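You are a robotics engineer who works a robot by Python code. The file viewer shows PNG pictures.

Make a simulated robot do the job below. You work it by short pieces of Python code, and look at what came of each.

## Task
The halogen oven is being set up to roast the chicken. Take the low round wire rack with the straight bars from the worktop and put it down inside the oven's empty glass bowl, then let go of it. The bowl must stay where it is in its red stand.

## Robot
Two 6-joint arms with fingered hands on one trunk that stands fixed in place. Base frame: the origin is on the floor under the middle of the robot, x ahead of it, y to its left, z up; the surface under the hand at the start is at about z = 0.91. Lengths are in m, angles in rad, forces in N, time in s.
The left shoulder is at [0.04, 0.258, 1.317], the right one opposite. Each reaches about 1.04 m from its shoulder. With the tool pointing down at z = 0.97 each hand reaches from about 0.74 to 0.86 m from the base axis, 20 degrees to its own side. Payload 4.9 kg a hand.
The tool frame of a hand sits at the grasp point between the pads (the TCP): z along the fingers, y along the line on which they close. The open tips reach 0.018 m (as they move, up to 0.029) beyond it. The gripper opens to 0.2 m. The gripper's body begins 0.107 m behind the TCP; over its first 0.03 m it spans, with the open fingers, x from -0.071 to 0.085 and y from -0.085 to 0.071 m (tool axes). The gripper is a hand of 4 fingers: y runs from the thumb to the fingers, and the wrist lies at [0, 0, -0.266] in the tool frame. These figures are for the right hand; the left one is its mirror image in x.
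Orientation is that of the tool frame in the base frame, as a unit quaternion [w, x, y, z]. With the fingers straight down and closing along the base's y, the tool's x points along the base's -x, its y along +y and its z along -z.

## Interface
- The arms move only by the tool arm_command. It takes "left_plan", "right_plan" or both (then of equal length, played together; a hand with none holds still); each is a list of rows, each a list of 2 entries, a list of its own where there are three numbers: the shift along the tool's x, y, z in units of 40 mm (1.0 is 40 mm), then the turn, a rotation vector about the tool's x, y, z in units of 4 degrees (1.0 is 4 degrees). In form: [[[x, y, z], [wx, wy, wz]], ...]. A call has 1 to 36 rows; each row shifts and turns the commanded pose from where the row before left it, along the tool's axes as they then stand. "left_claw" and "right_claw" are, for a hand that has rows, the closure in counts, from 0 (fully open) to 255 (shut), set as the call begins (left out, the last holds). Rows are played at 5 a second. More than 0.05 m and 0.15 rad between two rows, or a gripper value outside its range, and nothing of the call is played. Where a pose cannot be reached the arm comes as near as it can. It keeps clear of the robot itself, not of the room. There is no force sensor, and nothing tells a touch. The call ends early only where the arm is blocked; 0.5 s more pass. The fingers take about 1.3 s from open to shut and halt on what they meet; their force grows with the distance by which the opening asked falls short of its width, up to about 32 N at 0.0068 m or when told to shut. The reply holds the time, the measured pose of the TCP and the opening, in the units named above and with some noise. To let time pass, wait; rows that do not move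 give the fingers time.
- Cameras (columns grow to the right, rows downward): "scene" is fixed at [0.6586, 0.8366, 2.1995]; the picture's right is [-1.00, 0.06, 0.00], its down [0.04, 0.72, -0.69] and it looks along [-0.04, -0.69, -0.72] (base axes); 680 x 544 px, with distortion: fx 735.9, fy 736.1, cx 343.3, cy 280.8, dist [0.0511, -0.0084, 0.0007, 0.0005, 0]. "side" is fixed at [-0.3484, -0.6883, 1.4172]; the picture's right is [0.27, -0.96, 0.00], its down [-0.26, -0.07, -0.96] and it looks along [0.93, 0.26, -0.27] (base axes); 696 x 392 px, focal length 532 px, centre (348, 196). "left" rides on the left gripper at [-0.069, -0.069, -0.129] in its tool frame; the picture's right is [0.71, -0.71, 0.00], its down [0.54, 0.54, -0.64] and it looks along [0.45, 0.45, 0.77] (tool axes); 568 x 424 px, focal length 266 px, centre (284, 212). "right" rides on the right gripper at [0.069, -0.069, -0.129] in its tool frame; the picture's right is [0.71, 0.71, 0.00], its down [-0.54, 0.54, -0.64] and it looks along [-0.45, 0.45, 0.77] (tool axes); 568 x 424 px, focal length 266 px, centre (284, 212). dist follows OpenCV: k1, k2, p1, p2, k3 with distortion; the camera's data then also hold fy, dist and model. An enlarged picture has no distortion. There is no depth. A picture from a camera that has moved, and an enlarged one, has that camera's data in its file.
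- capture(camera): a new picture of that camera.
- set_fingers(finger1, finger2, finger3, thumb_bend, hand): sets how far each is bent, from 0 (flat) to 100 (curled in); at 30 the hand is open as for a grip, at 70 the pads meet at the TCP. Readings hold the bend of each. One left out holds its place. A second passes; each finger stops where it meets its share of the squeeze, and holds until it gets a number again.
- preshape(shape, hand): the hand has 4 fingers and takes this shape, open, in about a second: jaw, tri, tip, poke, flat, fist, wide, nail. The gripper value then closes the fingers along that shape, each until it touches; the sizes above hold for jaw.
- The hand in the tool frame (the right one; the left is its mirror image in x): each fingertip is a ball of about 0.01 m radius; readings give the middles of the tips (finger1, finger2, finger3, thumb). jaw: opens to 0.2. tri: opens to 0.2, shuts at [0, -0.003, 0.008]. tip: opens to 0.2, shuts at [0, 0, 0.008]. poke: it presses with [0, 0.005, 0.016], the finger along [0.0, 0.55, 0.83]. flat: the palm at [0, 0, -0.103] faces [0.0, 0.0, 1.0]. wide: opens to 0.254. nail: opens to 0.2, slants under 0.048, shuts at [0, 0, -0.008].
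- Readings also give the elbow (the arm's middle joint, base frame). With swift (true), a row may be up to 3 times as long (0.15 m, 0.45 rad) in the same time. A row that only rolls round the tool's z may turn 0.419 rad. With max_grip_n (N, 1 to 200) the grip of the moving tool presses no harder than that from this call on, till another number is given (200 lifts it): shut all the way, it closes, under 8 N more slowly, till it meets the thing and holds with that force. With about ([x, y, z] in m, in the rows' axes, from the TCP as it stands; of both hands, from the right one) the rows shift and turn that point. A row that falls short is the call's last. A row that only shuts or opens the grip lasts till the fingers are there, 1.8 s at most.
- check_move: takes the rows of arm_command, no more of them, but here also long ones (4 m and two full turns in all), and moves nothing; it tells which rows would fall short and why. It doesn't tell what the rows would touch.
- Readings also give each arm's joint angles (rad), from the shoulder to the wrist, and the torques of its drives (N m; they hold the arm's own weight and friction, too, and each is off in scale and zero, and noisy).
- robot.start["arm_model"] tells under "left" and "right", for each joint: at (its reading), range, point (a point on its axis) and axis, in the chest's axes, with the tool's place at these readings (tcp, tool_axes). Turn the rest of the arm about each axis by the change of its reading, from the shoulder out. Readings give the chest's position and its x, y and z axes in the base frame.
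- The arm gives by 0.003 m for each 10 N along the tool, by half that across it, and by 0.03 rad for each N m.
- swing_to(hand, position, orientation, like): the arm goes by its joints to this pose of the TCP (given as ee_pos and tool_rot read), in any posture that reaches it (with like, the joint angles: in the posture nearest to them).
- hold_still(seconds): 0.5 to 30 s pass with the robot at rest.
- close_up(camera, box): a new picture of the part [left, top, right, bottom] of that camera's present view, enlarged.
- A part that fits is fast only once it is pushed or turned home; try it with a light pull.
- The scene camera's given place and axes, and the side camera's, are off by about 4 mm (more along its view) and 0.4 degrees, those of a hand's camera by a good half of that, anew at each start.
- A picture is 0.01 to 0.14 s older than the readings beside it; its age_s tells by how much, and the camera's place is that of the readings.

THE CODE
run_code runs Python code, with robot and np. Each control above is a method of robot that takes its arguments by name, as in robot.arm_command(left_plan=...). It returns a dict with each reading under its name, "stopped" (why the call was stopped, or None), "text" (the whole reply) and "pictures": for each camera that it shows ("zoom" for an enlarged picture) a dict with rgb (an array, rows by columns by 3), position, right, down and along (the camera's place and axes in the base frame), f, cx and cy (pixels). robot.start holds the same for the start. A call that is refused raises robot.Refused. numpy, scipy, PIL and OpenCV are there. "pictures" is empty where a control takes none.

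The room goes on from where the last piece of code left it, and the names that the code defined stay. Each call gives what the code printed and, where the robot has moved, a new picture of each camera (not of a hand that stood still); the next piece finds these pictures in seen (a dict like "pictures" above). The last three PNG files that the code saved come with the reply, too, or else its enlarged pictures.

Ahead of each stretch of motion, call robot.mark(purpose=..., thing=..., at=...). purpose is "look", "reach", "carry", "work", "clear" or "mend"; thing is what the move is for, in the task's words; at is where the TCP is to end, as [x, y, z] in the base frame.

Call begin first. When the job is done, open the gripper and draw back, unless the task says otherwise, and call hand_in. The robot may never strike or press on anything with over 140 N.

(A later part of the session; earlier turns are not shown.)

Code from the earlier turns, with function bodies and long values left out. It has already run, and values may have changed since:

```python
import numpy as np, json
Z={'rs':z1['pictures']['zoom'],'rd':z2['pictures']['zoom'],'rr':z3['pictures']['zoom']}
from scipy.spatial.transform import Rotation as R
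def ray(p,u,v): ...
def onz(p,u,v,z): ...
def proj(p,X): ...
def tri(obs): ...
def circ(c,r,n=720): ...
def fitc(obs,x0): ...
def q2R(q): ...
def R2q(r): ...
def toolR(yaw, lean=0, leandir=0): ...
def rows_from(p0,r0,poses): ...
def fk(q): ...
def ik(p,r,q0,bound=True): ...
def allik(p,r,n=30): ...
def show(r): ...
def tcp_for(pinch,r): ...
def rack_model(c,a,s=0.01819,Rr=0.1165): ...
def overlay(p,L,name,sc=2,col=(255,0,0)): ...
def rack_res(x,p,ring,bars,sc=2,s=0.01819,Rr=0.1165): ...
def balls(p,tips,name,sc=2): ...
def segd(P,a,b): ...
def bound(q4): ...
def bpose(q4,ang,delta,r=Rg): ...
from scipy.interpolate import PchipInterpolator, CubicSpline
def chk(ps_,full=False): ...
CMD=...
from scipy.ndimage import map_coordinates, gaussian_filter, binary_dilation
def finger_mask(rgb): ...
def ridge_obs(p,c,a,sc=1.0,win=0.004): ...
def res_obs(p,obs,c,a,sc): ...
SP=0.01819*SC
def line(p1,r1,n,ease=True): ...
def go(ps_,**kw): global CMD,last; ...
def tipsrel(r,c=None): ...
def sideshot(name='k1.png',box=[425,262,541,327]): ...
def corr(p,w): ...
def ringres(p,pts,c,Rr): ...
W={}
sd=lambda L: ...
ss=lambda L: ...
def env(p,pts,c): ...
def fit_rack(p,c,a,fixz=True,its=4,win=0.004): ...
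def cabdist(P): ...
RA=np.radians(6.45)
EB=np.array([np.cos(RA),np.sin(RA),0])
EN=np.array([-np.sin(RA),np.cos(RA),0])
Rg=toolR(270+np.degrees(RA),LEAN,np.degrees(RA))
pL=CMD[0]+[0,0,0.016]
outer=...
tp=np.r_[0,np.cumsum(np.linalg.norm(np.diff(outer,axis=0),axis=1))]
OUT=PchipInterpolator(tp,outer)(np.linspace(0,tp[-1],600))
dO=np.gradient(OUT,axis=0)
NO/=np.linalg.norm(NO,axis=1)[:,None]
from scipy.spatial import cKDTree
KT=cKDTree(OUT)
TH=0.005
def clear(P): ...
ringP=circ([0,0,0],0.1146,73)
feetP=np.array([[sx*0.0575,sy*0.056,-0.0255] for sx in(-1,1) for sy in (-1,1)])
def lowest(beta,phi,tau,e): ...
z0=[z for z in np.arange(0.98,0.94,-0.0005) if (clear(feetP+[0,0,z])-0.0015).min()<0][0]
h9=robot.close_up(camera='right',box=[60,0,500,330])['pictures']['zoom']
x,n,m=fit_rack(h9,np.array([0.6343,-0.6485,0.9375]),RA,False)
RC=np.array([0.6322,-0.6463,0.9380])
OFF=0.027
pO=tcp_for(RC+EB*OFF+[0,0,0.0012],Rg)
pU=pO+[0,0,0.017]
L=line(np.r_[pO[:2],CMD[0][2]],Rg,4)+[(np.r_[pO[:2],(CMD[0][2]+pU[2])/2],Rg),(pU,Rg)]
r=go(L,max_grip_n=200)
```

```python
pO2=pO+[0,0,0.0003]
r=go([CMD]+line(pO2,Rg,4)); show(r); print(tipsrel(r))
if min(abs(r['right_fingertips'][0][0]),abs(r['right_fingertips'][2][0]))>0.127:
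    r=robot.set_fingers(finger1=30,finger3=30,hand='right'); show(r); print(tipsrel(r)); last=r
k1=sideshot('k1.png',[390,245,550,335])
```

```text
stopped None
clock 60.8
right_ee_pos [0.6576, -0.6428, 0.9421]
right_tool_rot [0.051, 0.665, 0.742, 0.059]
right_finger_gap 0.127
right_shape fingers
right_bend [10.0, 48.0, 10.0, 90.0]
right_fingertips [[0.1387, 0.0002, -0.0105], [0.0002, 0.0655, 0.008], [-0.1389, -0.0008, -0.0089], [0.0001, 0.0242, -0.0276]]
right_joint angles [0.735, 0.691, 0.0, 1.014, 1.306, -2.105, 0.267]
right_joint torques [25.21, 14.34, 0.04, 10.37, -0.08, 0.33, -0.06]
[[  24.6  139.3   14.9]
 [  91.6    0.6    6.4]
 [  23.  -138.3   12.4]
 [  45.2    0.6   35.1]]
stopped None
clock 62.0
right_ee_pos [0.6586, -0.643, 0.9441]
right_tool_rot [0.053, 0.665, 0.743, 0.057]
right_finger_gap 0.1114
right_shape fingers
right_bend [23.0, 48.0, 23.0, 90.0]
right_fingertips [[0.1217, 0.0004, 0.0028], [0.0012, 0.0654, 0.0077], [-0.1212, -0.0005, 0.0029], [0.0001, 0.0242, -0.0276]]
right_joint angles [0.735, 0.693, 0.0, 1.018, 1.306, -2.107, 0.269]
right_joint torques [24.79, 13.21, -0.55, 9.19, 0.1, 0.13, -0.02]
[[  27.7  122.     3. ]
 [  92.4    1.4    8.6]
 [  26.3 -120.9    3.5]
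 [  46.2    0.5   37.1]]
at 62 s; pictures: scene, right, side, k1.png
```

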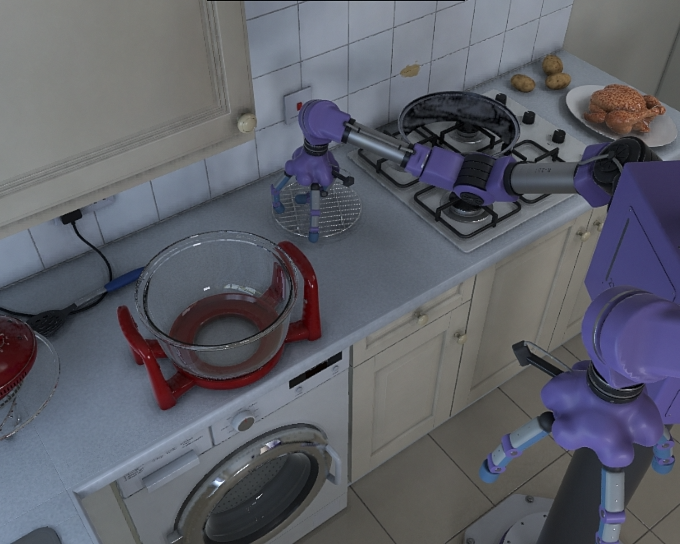

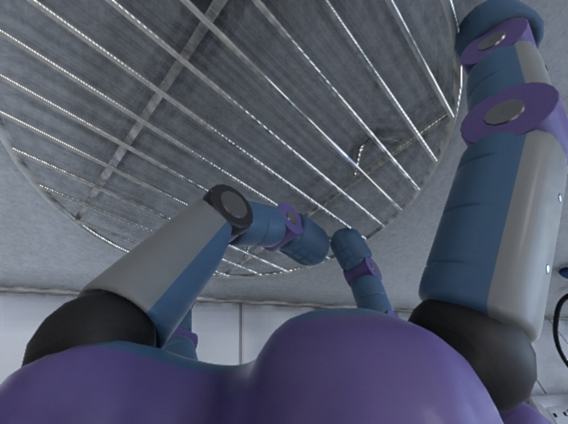

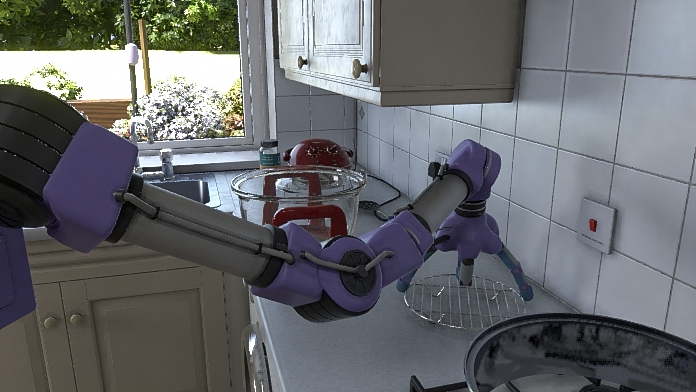

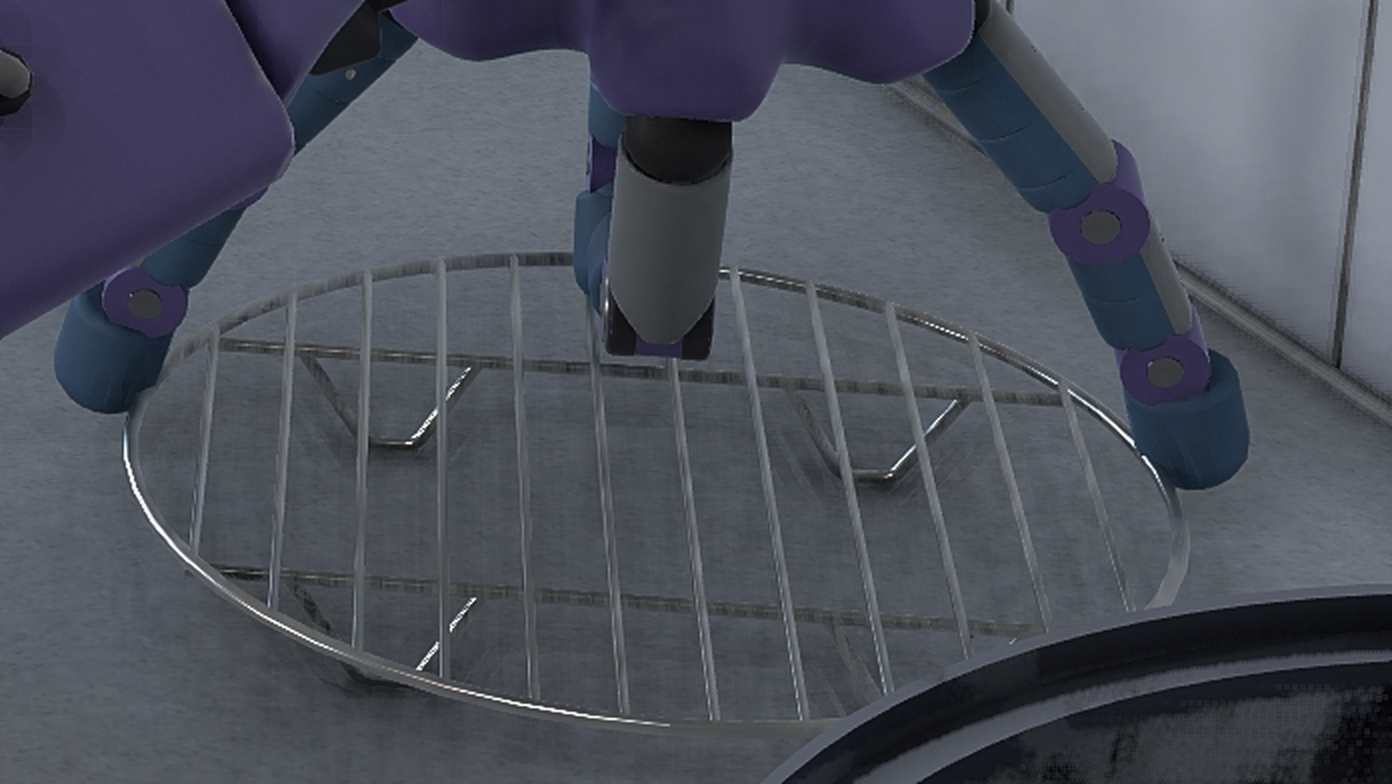

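```python
pL=CMD[0]+[0,0,0.022]
robot.mark(purpose='carry',thing='the low round wire rack',at=[float(v) for v in pL])
r=go(line(pL,Rg,6)); show(r); print(tipsrel(r))
k1=sideshot('k1.png',[390,245,550,335])
```

```text
stopped None
clock 63.5
right_ee_pos [0.6585, -0.6436, 0.963]
right_tool_rot [0.052, 0.665, 0.743, 0.058]
right_finger_gap 0.0978
right_shape fingers
right_bend [32.0, 48.0, 32.0, 90.0]
right_fingertips [[0.1039, -0.0006, 0.0094], [-0.0004, 0.0654, 0.0081], [-0.1041, 0.0001, 0.0105], [0.0001, 0.0242, -0.0276]]
right_joint angles [0.759, 0.7, 0.0, 1.03, 1.339, -2.164, 0.305]
right_joint torques [26.82, 14.83, 0.25, 10.06, 0.07, 0.25, -0.03]
[[  27.5  103.6   15.6]
 [  92.3   -0.8   27.2]
 [  28.  -104.4   14.7]
 [  46.1   -0.2   56. ]]
at 64 s; pictures: scene, right, side, k1.png
```

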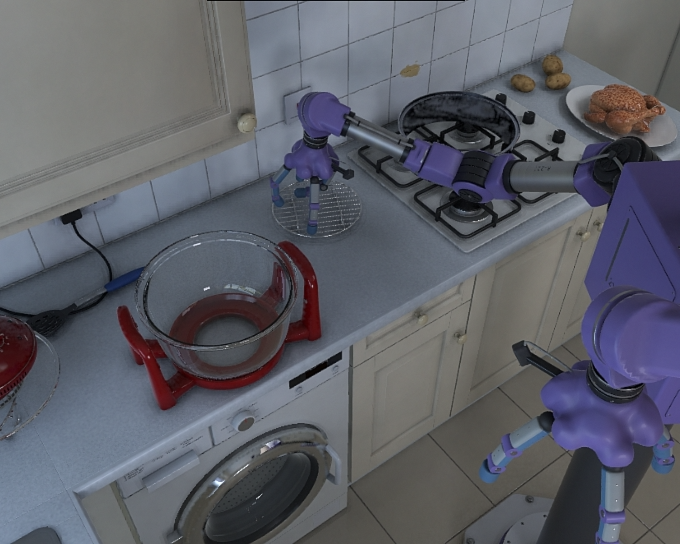

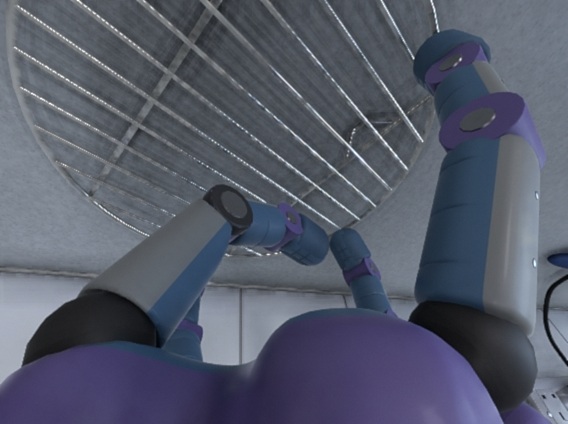

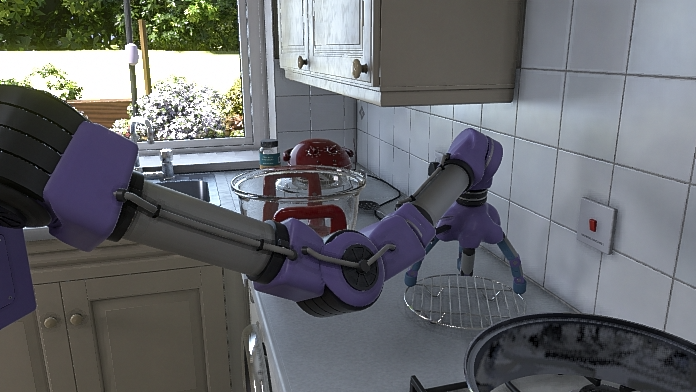

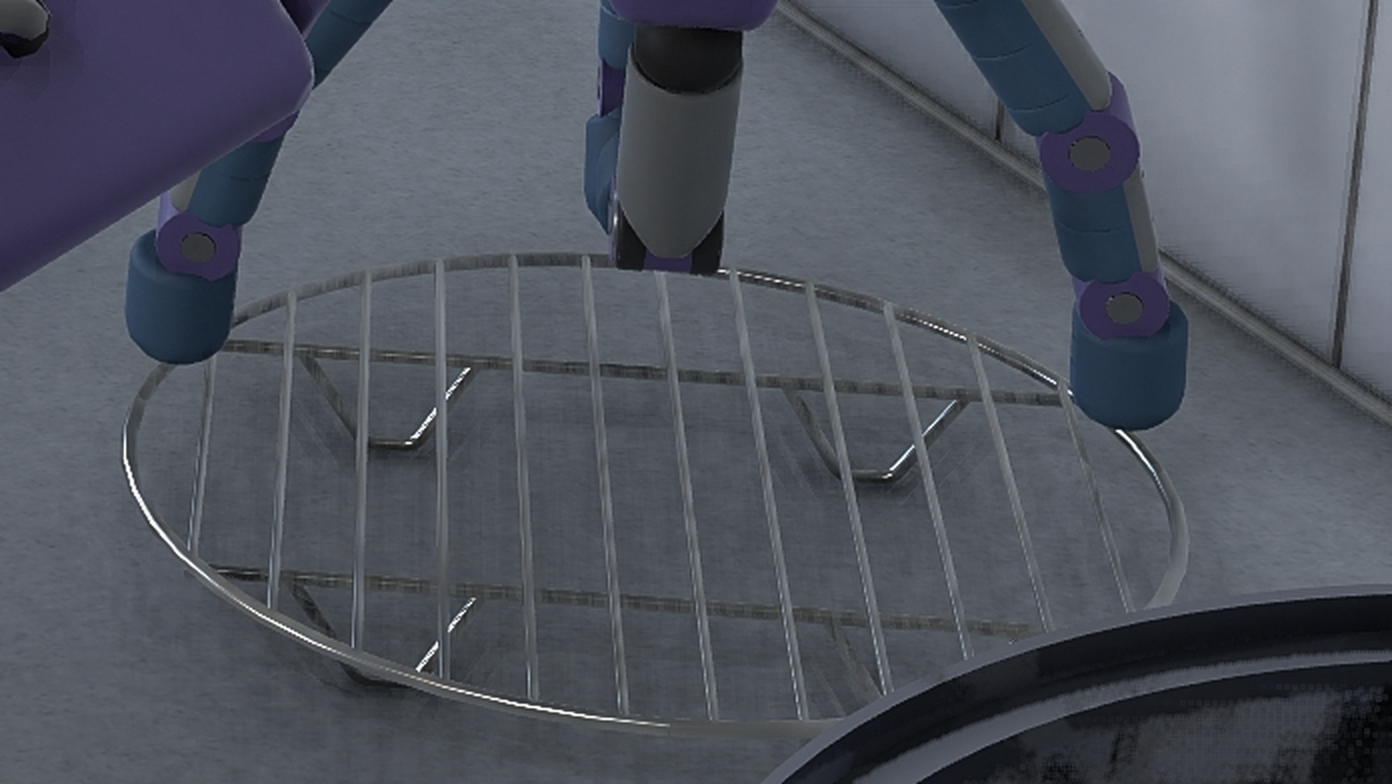

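```python
LEAN=12.5
Rg=toolR(270+np.degrees(RA),LEAN,np.degrees(RA))
ball=np.array([0,0,0.002]); OFF=0.025
pO=tcp_for(RC+EB*OFF+[0,0,-0.0045]-EN*0.0005,Rg)
robot.mark(purpose='mend',thing='the low round wire rack',at=[float(v) for v in pO])
r=go(line(np.r_[pO[:2],CMD[0][2]+0.004],Rg,2))
r=robot.set_fingers(finger1=15,finger3=15,hand='right'); print(r['right_bend'],tipsrel(r))
if min(abs(r['right_fingertips'][0][0]),abs(r['right_fingertips'][2][0]))>0.120:
    r=go(line(pO,Rg,6)); show(r); print(tipsrel(r))
k1=sideshot('k1.png',[390,245,550,335])
```

```text
[16.0, 48.0, 16.0, 90.0] [[  23.5  131.    32.9]
 [  89.8   -2.4   35.7]
 [  22.8 -132.2   33.3]
 [  41.8   -1.8   61.6]]
stopped None
clock 67.0
right_ee_pos [0.6563, -0.6442, 0.9351]
right_tool_rot [0.073, 0.663, 0.741, 0.082]
right_finger_gap 0.1215
right_shape fingers
right_bend [15.0, 48.0, 15.0, 90.0]
right_fingertips [[0.1318, 0.0, -0.0049], [-0.0004, 0.0654, 0.0081], [-0.1316, 0.0002, -0.004], [0.0001, 0.0242, -0.0276]]
right_joint angles [0.656, 0.733, 0.0, 1.086, 1.344, -2.009, 0.241]
right_joint torques [23.45, 16.3, 0.25, 9.95, -0.09, 0.32, 0.01]
[[  23.3  131.2    2. ]
 [  89.8   -1.1    3.5]
 [  23.3 -132.2    1. ]
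 [  41.8   -0.6   29.3]]
at 67 s; pictures: scene, right, side, k1.png
```

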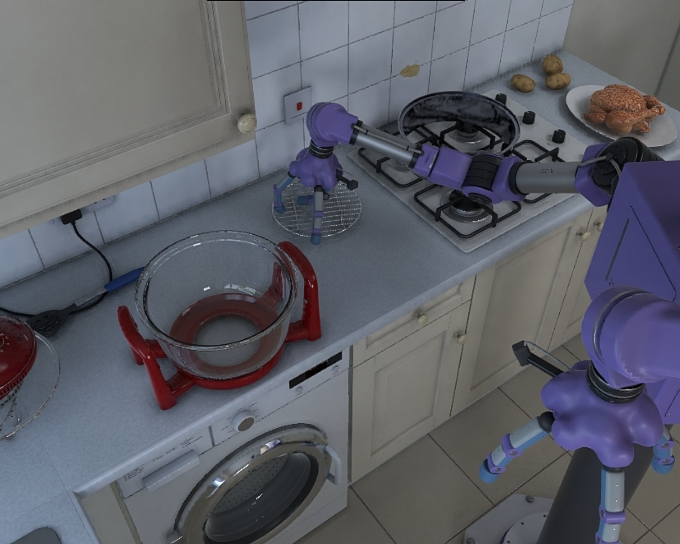

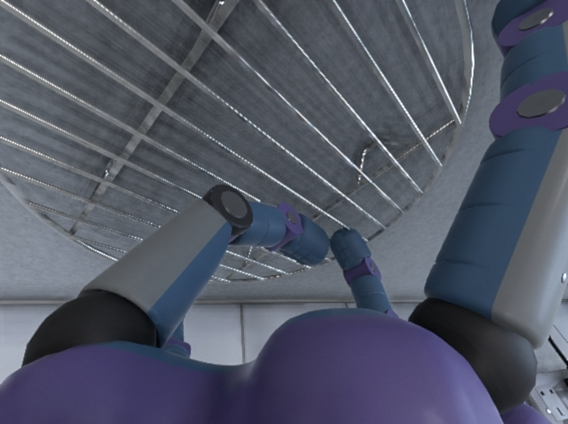

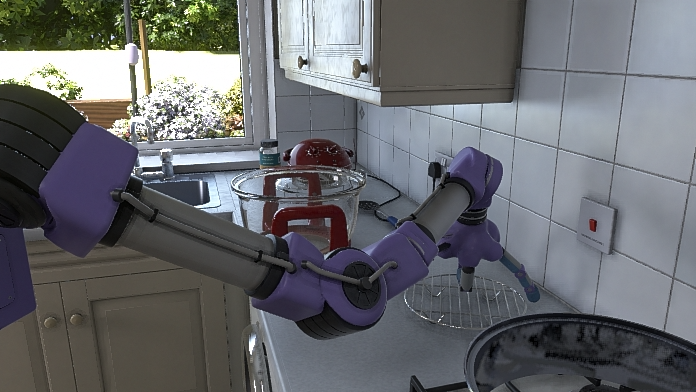

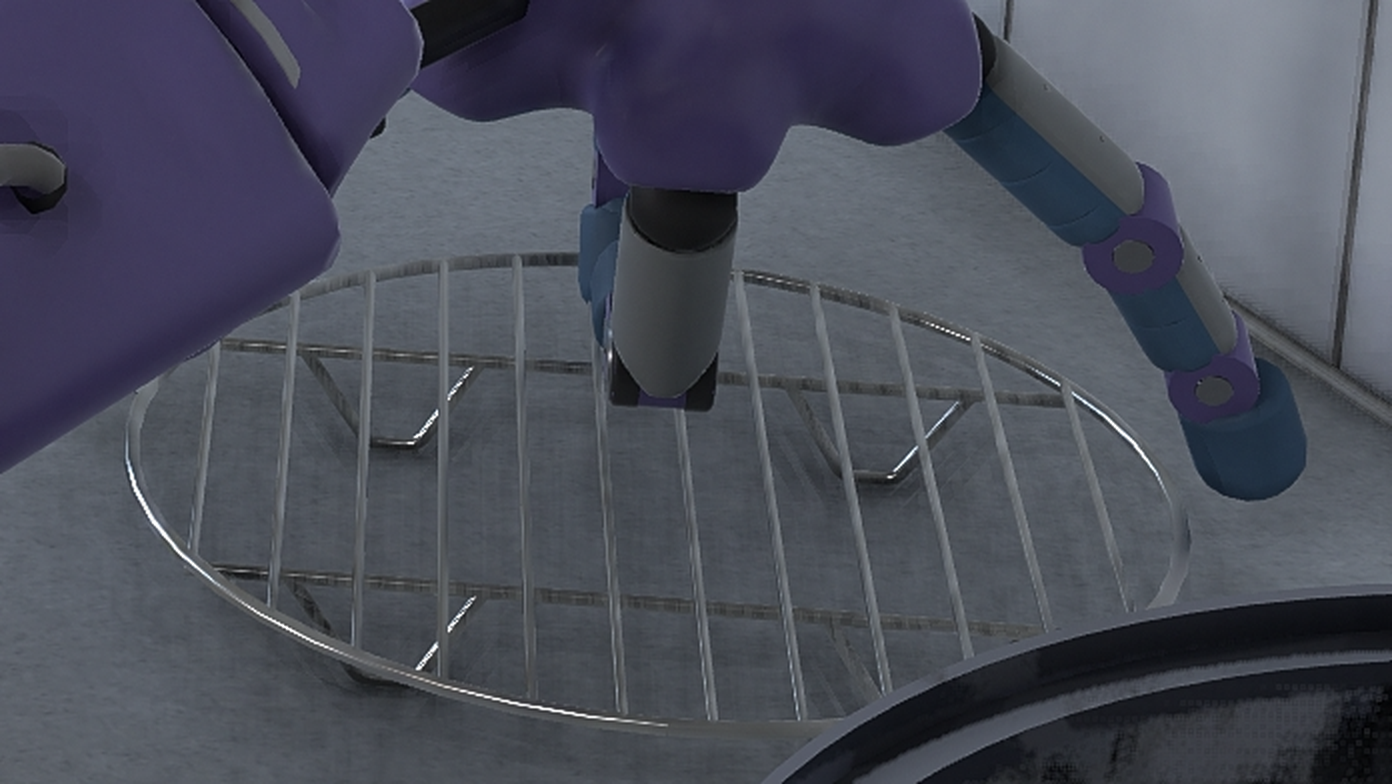

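```python
r=robot.set_fingers(finger1=45,finger3=45,hand='right'); show(r); print(tipsrel(r)); last=r
k1=sideshot('k1.png',[440,255,556,320])
```

```text
stopped None
clock 68.1
right_ee_pos [0.6567, -0.6437, 0.9379]
right_tool_rot [0.074, 0.663, 0.741, 0.082]
right_finger_gap 0.1124
right_shape fingers
right_bend [22.0, 48.0, 22.0, 90.0]
right_fingertips [[0.122, 0.0002, 0.0007], [-0.0003, 0.0657, 0.0068], [-0.1227, 0.0006, 0.0025], [0.0001, 0.0242, -0.0276]]
right_joint angles [0.656, 0.733, 0.0, 1.086, 1.342, -2.012, 0.244]
right_joint torques [23.25, 15.28, -0.4, 8.25, -0.41, 0.1, 0.01]
[[ 2.520e+01  1.218e+02 -9.000e-01]
 [ 9.020e+01 -6.000e-01  7.700e+00]
 [ 2.560e+01 -1.229e+02 -2.300e+00]
 [ 4.220e+01 -1.000e-01  3.210e+01]]
at 68 s; pictures: scene, right, side, k1.png
```

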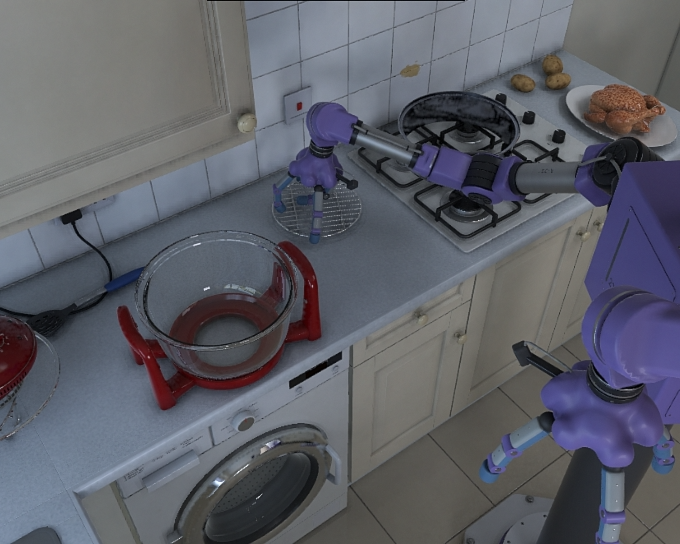

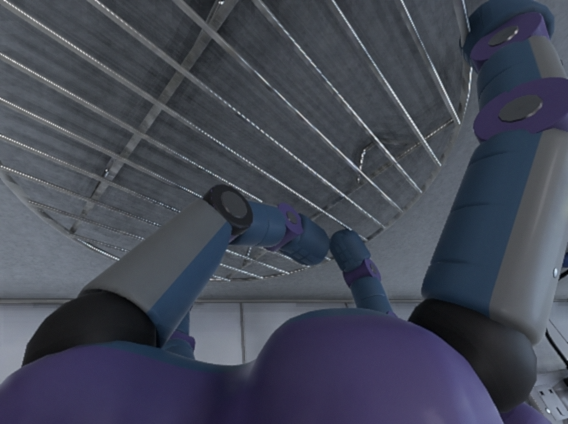

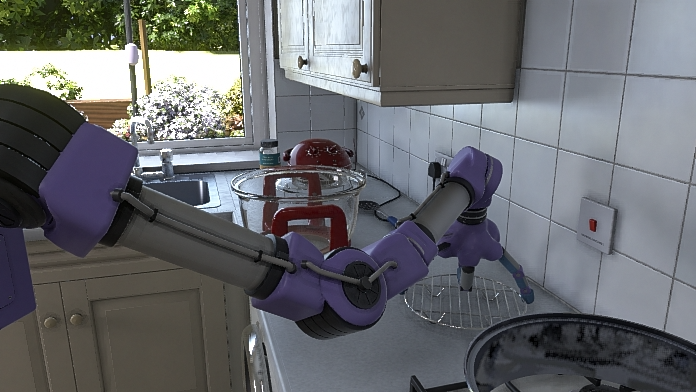

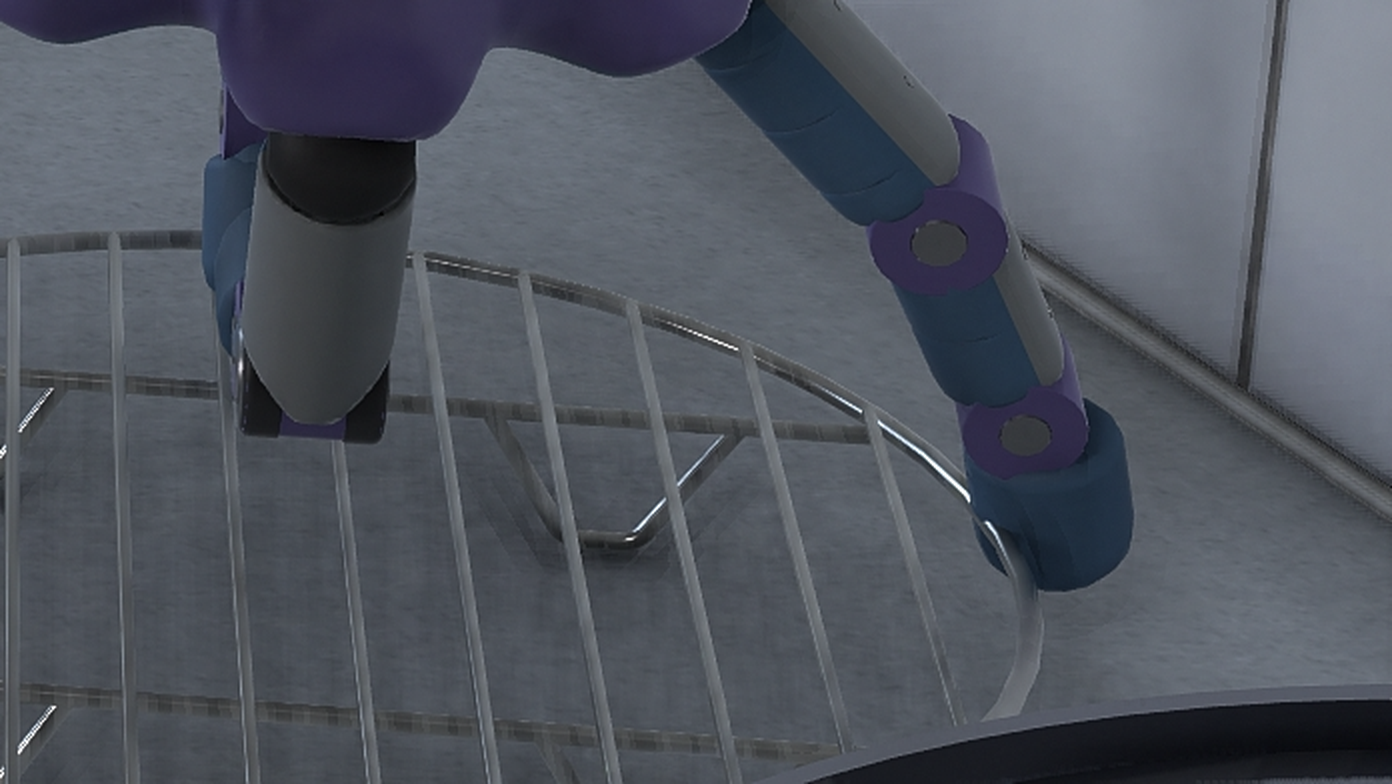

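```python
pL=CMD[0]+[0,0,0.025]
robot.mark(purpose='carry',thing='the low round wire rack',at=[float(v) for v in pL])
r=go(line(pL,Rg,6)); show(r); print(tipsrel(r))
k1=sideshot('k1.png',[390,245,550,335])
```

```text
stopped None
clock 69.7
right_ee_pos [0.6567, -0.6435, 0.9615]
right_tool_rot [0.072, 0.663, 0.74, 0.081]
right_finger_gap 0.0943
right_shape fingers
right_bend [34.0, 48.0, 33.0, 90.0]
right_fingertips [[0.1002, -0.0012, 0.0096], [0.0003, 0.0651, 0.0078], [-0.1029, -0.0007, 0.0096], [0.0001, 0.0242, -0.0276]]
right_joint angles [0.679, 0.744, 0.0, 1.108, 1.382, -2.077, 0.291]
right_joint torques [25.37, 15.48, 0.14, 9.27, 0.02, 0.3, -0.05]
[[ 2.580e+01  1.002e+02  1.400e+01]
 [ 8.990e+01  1.000e-01  2.990e+01]
 [ 2.580e+01 -1.029e+02  1.390e+01]
 [ 4.230e+01  1.000e-01  5.570e+01]]
at 70 s; pictures: scene, right, side, k1.png
```

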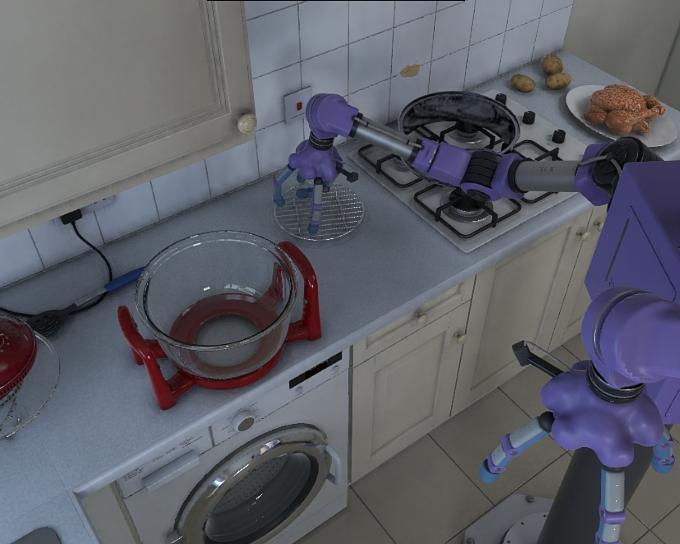

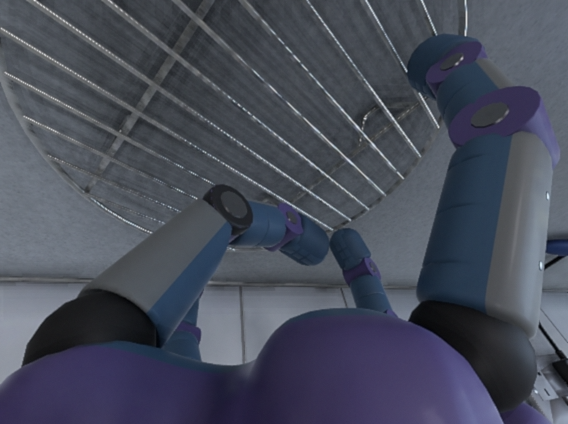

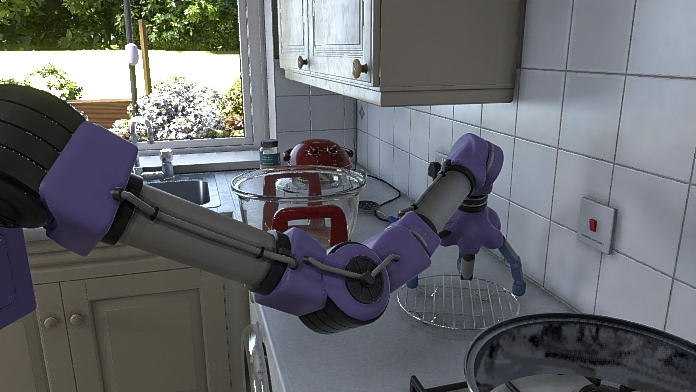

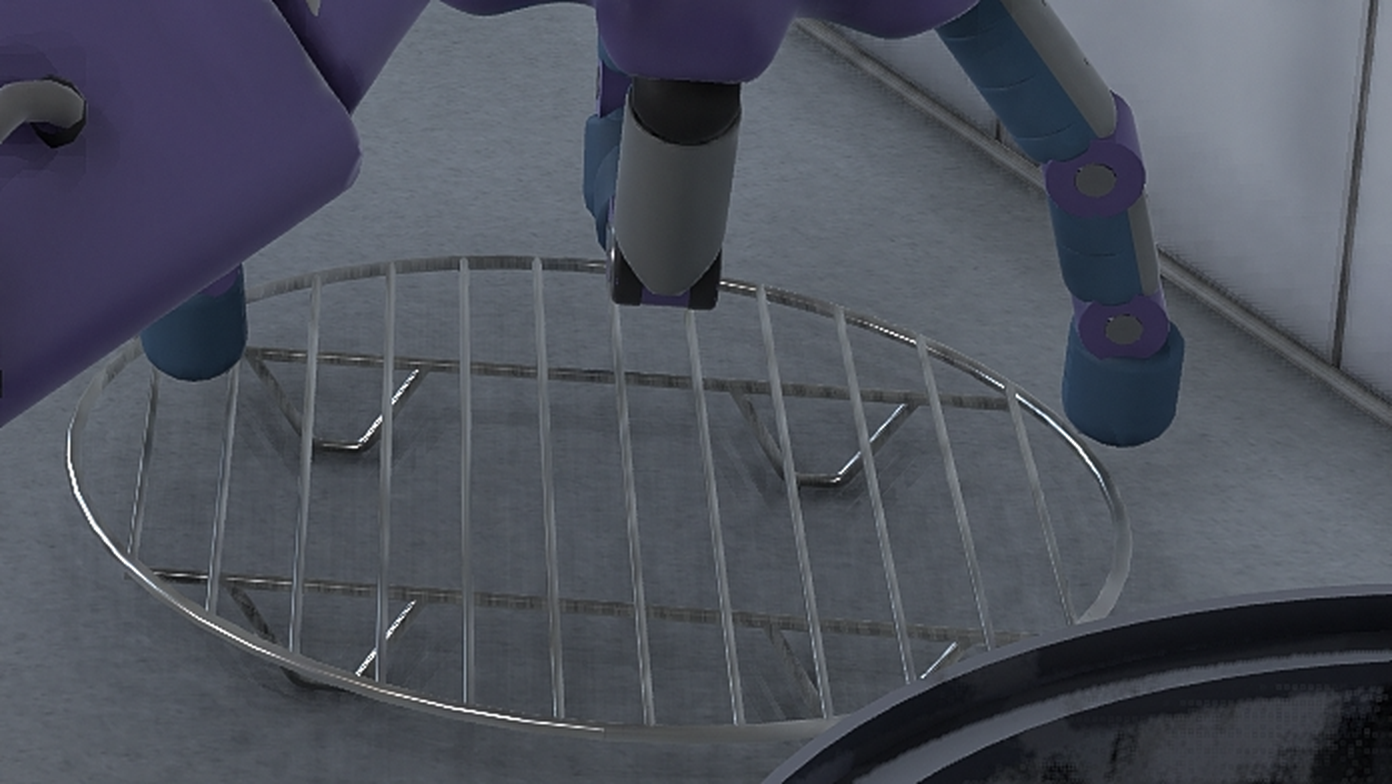

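```python
h10=robot.close_up(camera='right',box=[0,0,500,330])['pictures']['zoom']
best=[]
for dn in (0.011,0.014):
  for db in (0,-0.004,-0.008):
    x,n,m=fit_rack(h10,np.array([0.6341,-0.648,0.938])+EN*dn+EB*db,RA,False); best.append((m,n,x)); print(x.round(4),np.degrees(x[3]).round(2),n,round(m,5))
x=sorted(best,key=lambda b:b[0]/b[1])[0][2]
overlay(h10,rack_model(x[:3],x[3],SP,0.1146),'o1.png')
xr=x
```

```text
[ 0.6263 -0.6364  0.9366  0.1087] 6.23 92 0.0001
[ 0.6263 -0.6364  0.9366  0.1088] 6.23 92 0.0001
[ 0.6263 -0.6364  0.9365  0.1088] 6.23 92 0.0001
[ 0.6329 -0.6354  0.9372  0.1074] 6.15 91 0.00017
[ 0.6263 -0.6364  0.9366  0.1087] 6.23 92 0.0001
[ 0.6263 -0.6364  0.9365  0.1088] 6.23 92 0.0001
at 70 s; pictures: o1.png
```

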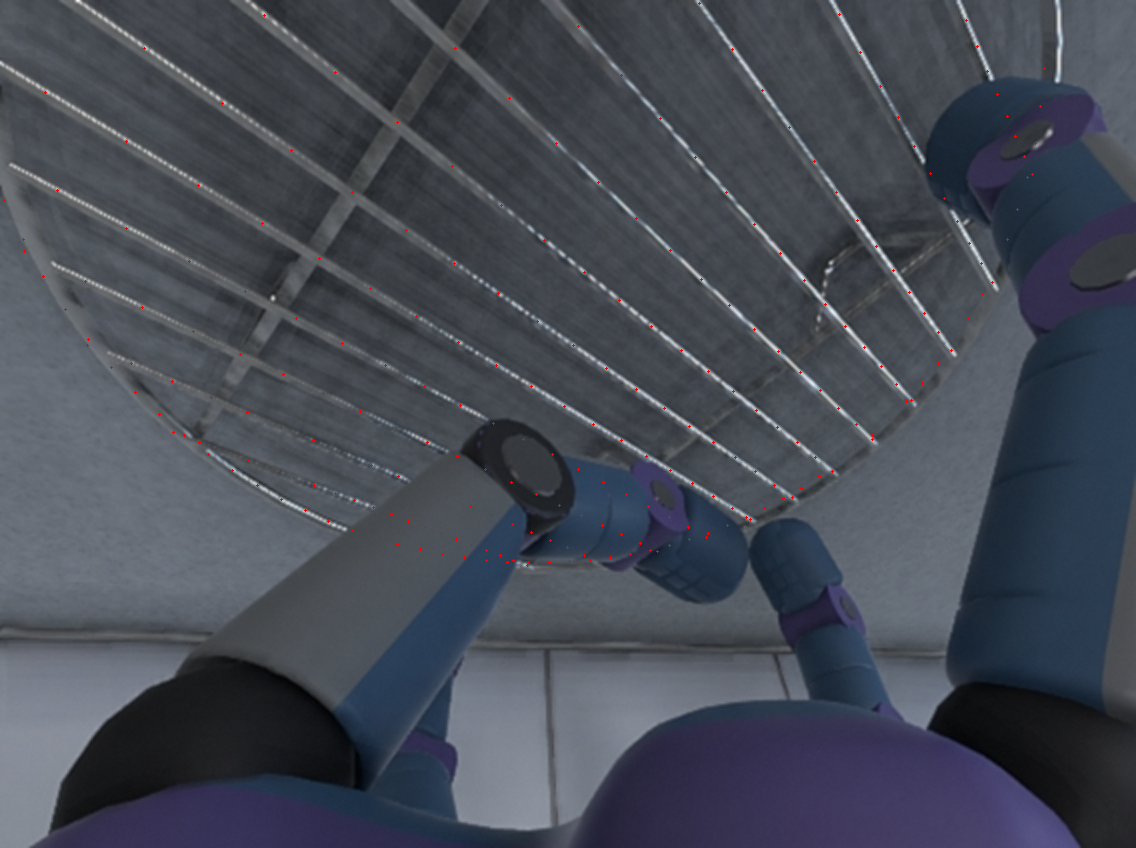

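```python
g2=robot.close_up(camera='scene',box=[260,160,380,256])['pictures']['zoom']
def ringfit(p,c0):
    # dense score: brightness along the ring minus its neighbourhood
    g=gaussian_filter(p['rgb'].astype(float).mean(2),0.8); m=finger_mask(p['rgb']); best=None
    for dx in np.arange(-0.008,0.0081,0.0005):
        for dy in np.arange(-0.008,0.0081,0.0005):
            c=c0+[dx,dy,0]; s=0
            vals=[]
            for rr in (0.1146,0.1110,0.1182):
                uv=proj(p,circ(c,rr,240))-0.5; vals.append(map_coordinates(g,[uv[:,1],uv[:,0]],order=1,mode='nearest'))
            d=np.clip(vals[0]-np.maximum(vals[1],vals[2]),-5,25).sum()
            if best is None or d>best[0]: best=(d,c)
    return best
a0=ringfit(corr(Z['rs'],W['scene']),np.array([0.6345,-0.6594,0.937])); a1=ringfit(corr(g2,W['scene']),np.array([0.626,-0.635,0.937]))
print(a0,a1,a1[1]-a0[1], np.array([0.6348+0.0022,-0.6592+0.0022,0])+a1[1]-a0[1])
overlay(corr(g2,W['scene']),[circ(a1[1],0.1146,120)],'o1.png')
```

```text
(np.float64(1813.1453414913133), array([ 0.6345, -0.6564,  0.937 ])) (np.float64(2089.3251795018828), array([ 0.6265, -0.632 ,  0.937 ])) [-0.008   0.0244  0.    ] [ 0.629  -0.6326  0.    ]
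at 70 s; pictures: o1.png
```

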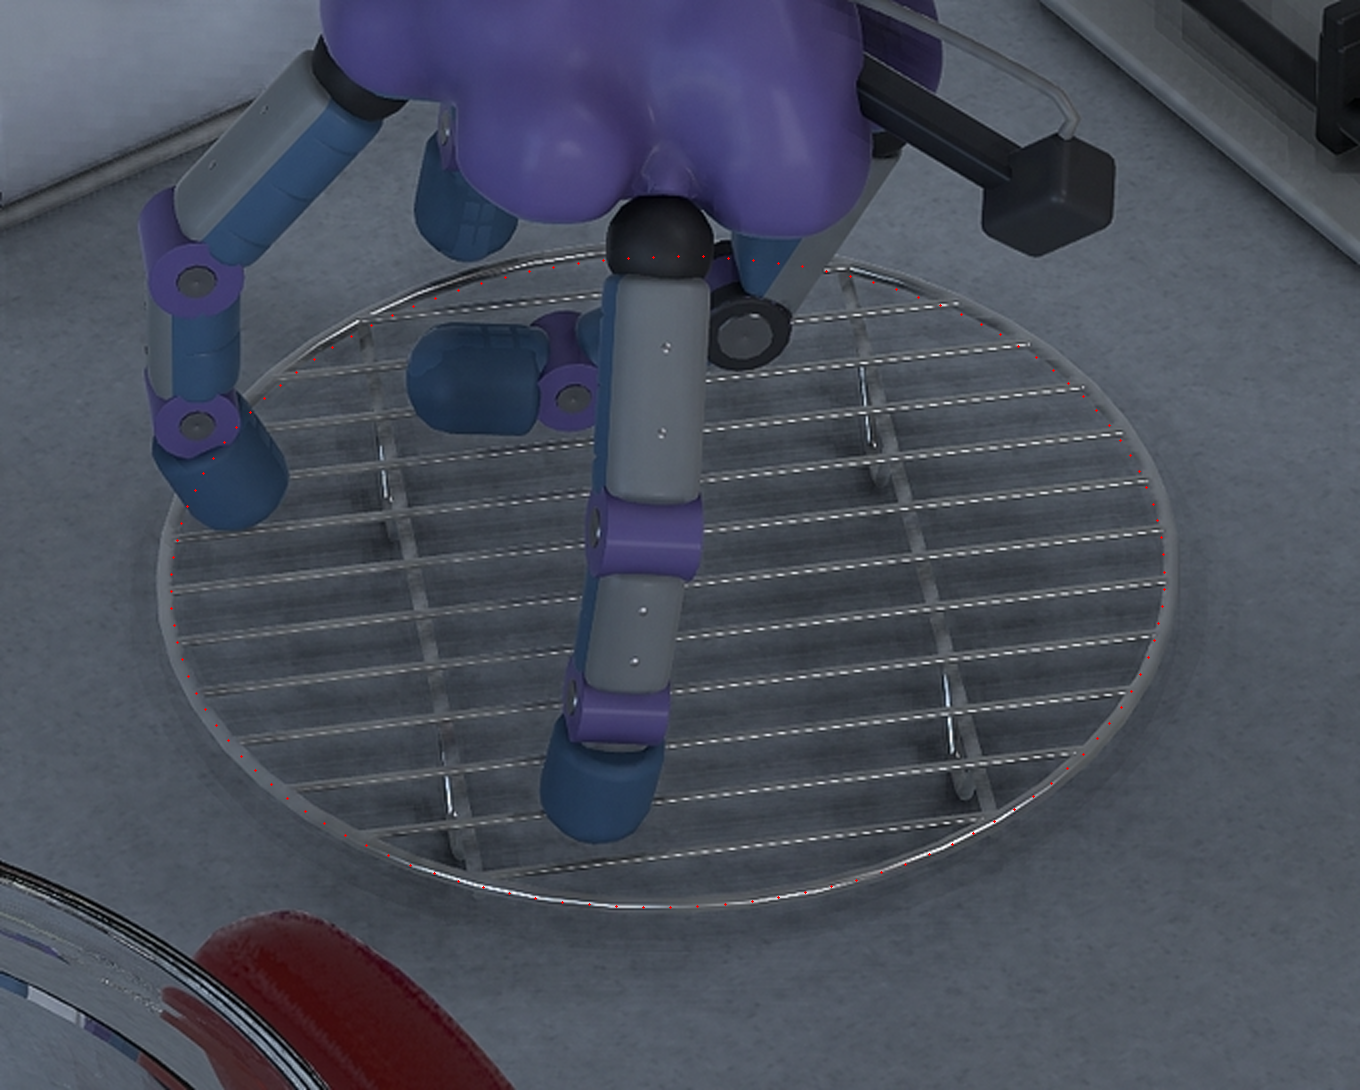

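```python
T1=np.array(last['right_ee_pos'])+q2R(last['right_tool_rot']).apply(np.array(last['right_fingertips']))
pc=corr(g2,W['scene']); print(proj(pc,T1)*2, onz(pc,601/2,785/2,T1[0][2]),T1[0], onz(pc,666/2,575/2,0.9345))
RA=np.radians(6.2); EB=np.array([np.cos(RA),np.sin(RA),0]); EN=np.array([-np.sin(RA),np.cos(RA),0])
RC=np.array([0.6265,-0.6338,0.9358])
LEAN=4.0; Rg=toolR(270+np.degrees(RA),LEAN,np.degrees(RA)); ball=np.array([0,0,0.008])
pG=tcp_for(RC+EB*0.002+[0,0,0.019],Rg)
robot.mark(purpose='mend',thing='the low round wire rack',at=[float(v) for v in pG])
r=go(line(np.r_[pG[:2],0.973],Rg,4))
r=robot.set_fingers(finger1=66.8,finger3=66.8,thumb_bend=94,hand='right'); print(r['right_bend'],tipsrel(r))
r=go([CMD,CMD]+line(pG,Rg,3)); show(r); print(tipsrel(r))
k1=sideshot('k1.png',[410,258,526,323])
```

```text
[[593.12671427 780.63359202]
 [247.21741156 472.41519456]
 [465.92020833 218.06468362]
 [448.8049716  360.0785939 ]] [ 0.64488006 -0.5422197   0.95195191] [ 0.64661695 -0.54379641  0.95195191] [ 0.62690881 -0.63256597  0.9345    ]
[52.0, 48.0, 53.0, 98.0] [[  3.5  50.3  22.9]
 [ 68.3  -1.8  34.1]
 [  4.4 -52.1  23.7]
 [ 29.9  -2.5  78. ]]
stopped None
clock 73.6
right_ee_pos [0.6286, -0.633, 0.9617]
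right_tool_rot [0.023, 0.667, 0.744, 0.026]
right_finger_gap 0.0422
right_shape fingers
right_bend [66.0, 48.0, 66.0, 95.0]
right_fingertips [[0.02, -0.0002, 0.0084], [0.0003, 0.0651, 0.0078], [-0.0201, 0.0006, 0.0079], [0.0001, 0.0307, -0.0358]]
right_joint angles [0.709, 0.712, 0.0, 1.11, 1.443, -2.33, 0.449]
right_joint torques [25.66, 14.88, -0.2, 9.88, -0.06, 0.19, -0.1]
[[  2.5  20.6  17.5]
 [ 67.7   0.9  22.6]
 [  3.3 -19.5  18.1]
 [ 30.3   0.7  63.7]]
at 74 s; pictures: scene, right, side, k1.png
```

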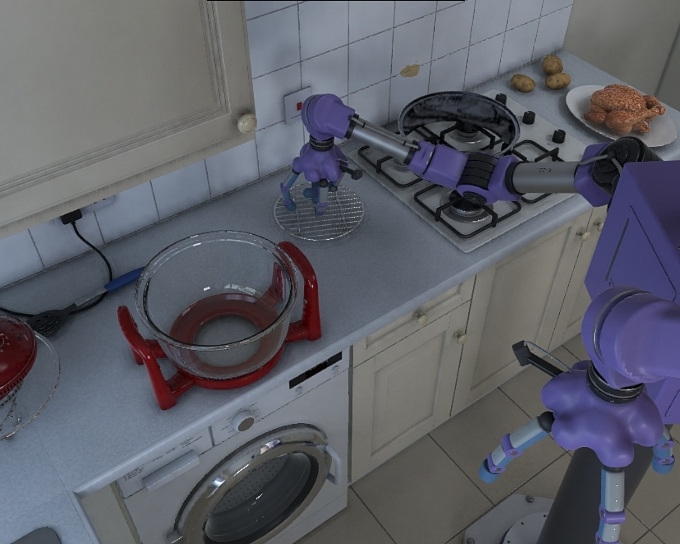

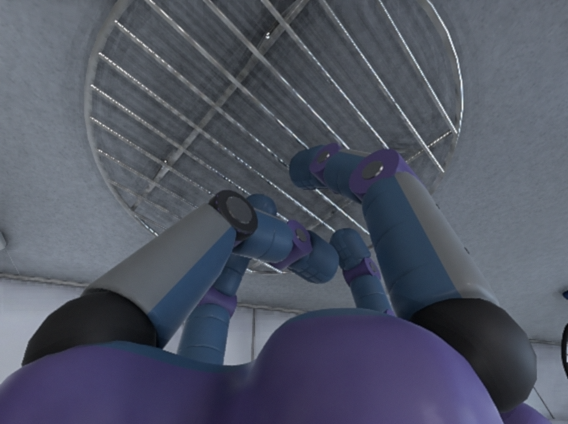

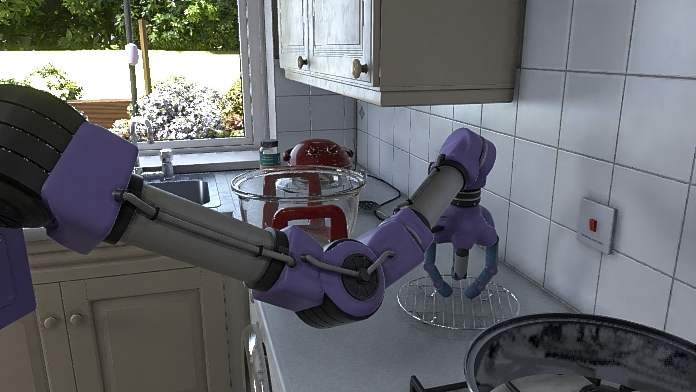

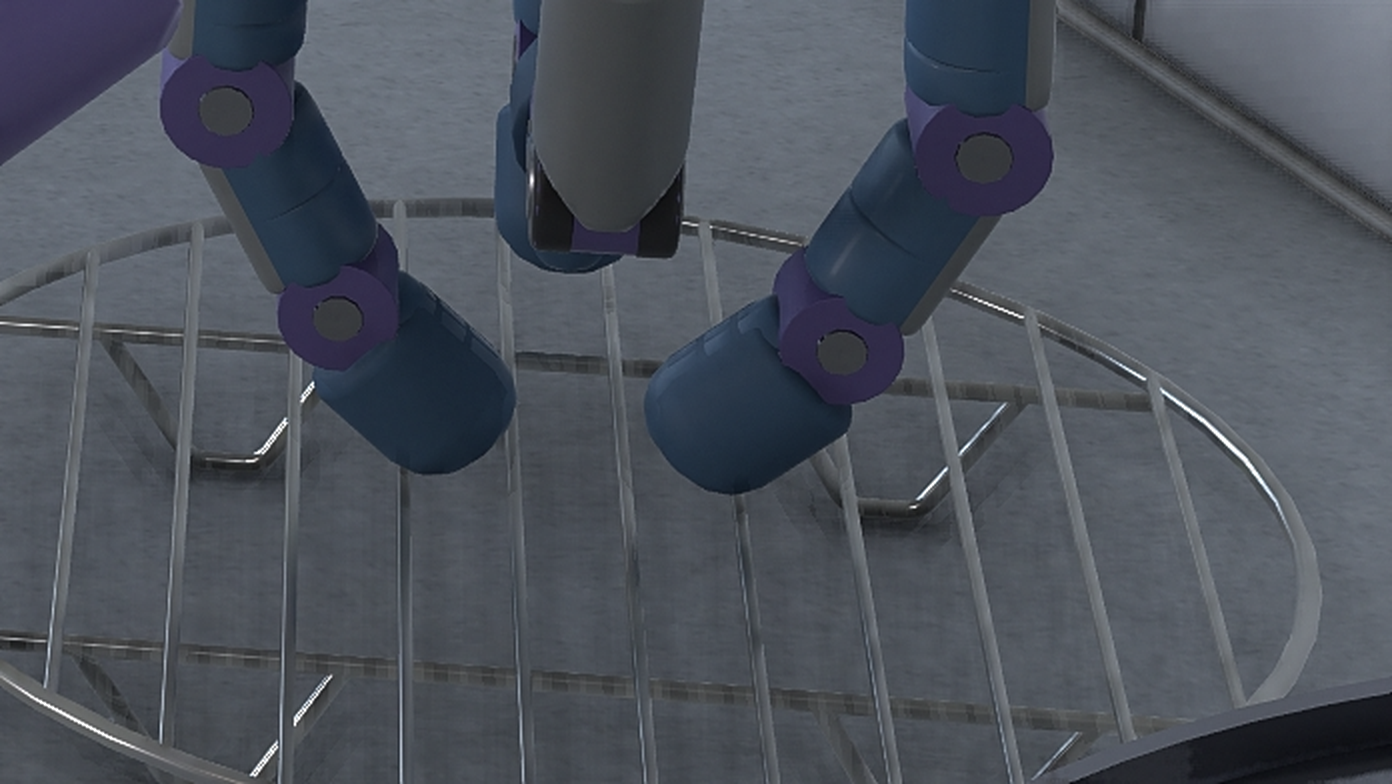

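```python
pS=CMD[0]+[0,0,-0.0088]
robot.mark(purpose='reach',thing='the low round wire rack',at=[float(v) for v in pS])
r=go(line(pS,Rg,3),max_grip_n=12); show(r); print(tipsrel(r))
k1=sideshot('k1.png',[410,262,526,327])
r=robot.set_fingers(finger1=75,finger3=75,hand='right'); show(r); print(tipsrel(r)); last=r
k2=sideshot('k2.png',[410,262,526,327])
```

```text
stopped None
clock 74.7
right_ee_pos [0.6281, -0.6334, 0.9546]
right_tool_rot [0.023, 0.667, 0.744, 0.027]
right_finger_gap 0.0412
right_shape fingers
right_bend [66.0, 48.0, 66.0, 93.0]
right_fingertips [[0.0189, -0.0002, 0.0077], [0.0003, 0.0651, 0.0078], [-0.0201, 0.0006, 0.0079], [-0.0009, 0.0301, -0.0346]]
right_joint angles [0.696, 0.71, 0.0, 1.108, 1.429, -2.306, 0.431]
right_joint torques [23.93, 15.51, 0.0, 9.22, 0.06, 0.12, 0.03]
[[  2.   19.1  11.1]
 [ 67.1   0.6  15.6]
 [  2.8 -19.9  10.9]
 [ 29.2  -0.7  55.4]]
stopped None
clock 75.6
right_ee_pos [0.6279, -0.6333, 0.9549]
right_tool_rot [0.023, 0.667, 0.744, 0.027]
right_finger_gap 0.0377
right_shape fingers
right_bend [70.0, 48.0, 70.0, 94.0]
right_fingertips [[0.0117, -0.0004, 0.0064], [0.0003, 0.0651, 0.0078], [-0.013, -0.0009, 0.0059], [-0.0009, 0.0301, -0.0346]]
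right_joint angles [0.696, 0.71, 0.0, 1.108, 1.431, -2.307, 0.433]
right_joint torques [24.64, 15.55, -0.16, 9.43, -0.17, -0.01, 0.04]
[[  1.5  12.1  12.7]
 [ 66.9   0.7  15.9]
 [  1.  -12.6  13.1]
 [ 29.   -0.6  55.7]]
at 76 s; pictures: scene, right, side, k1.png, k2.png
```

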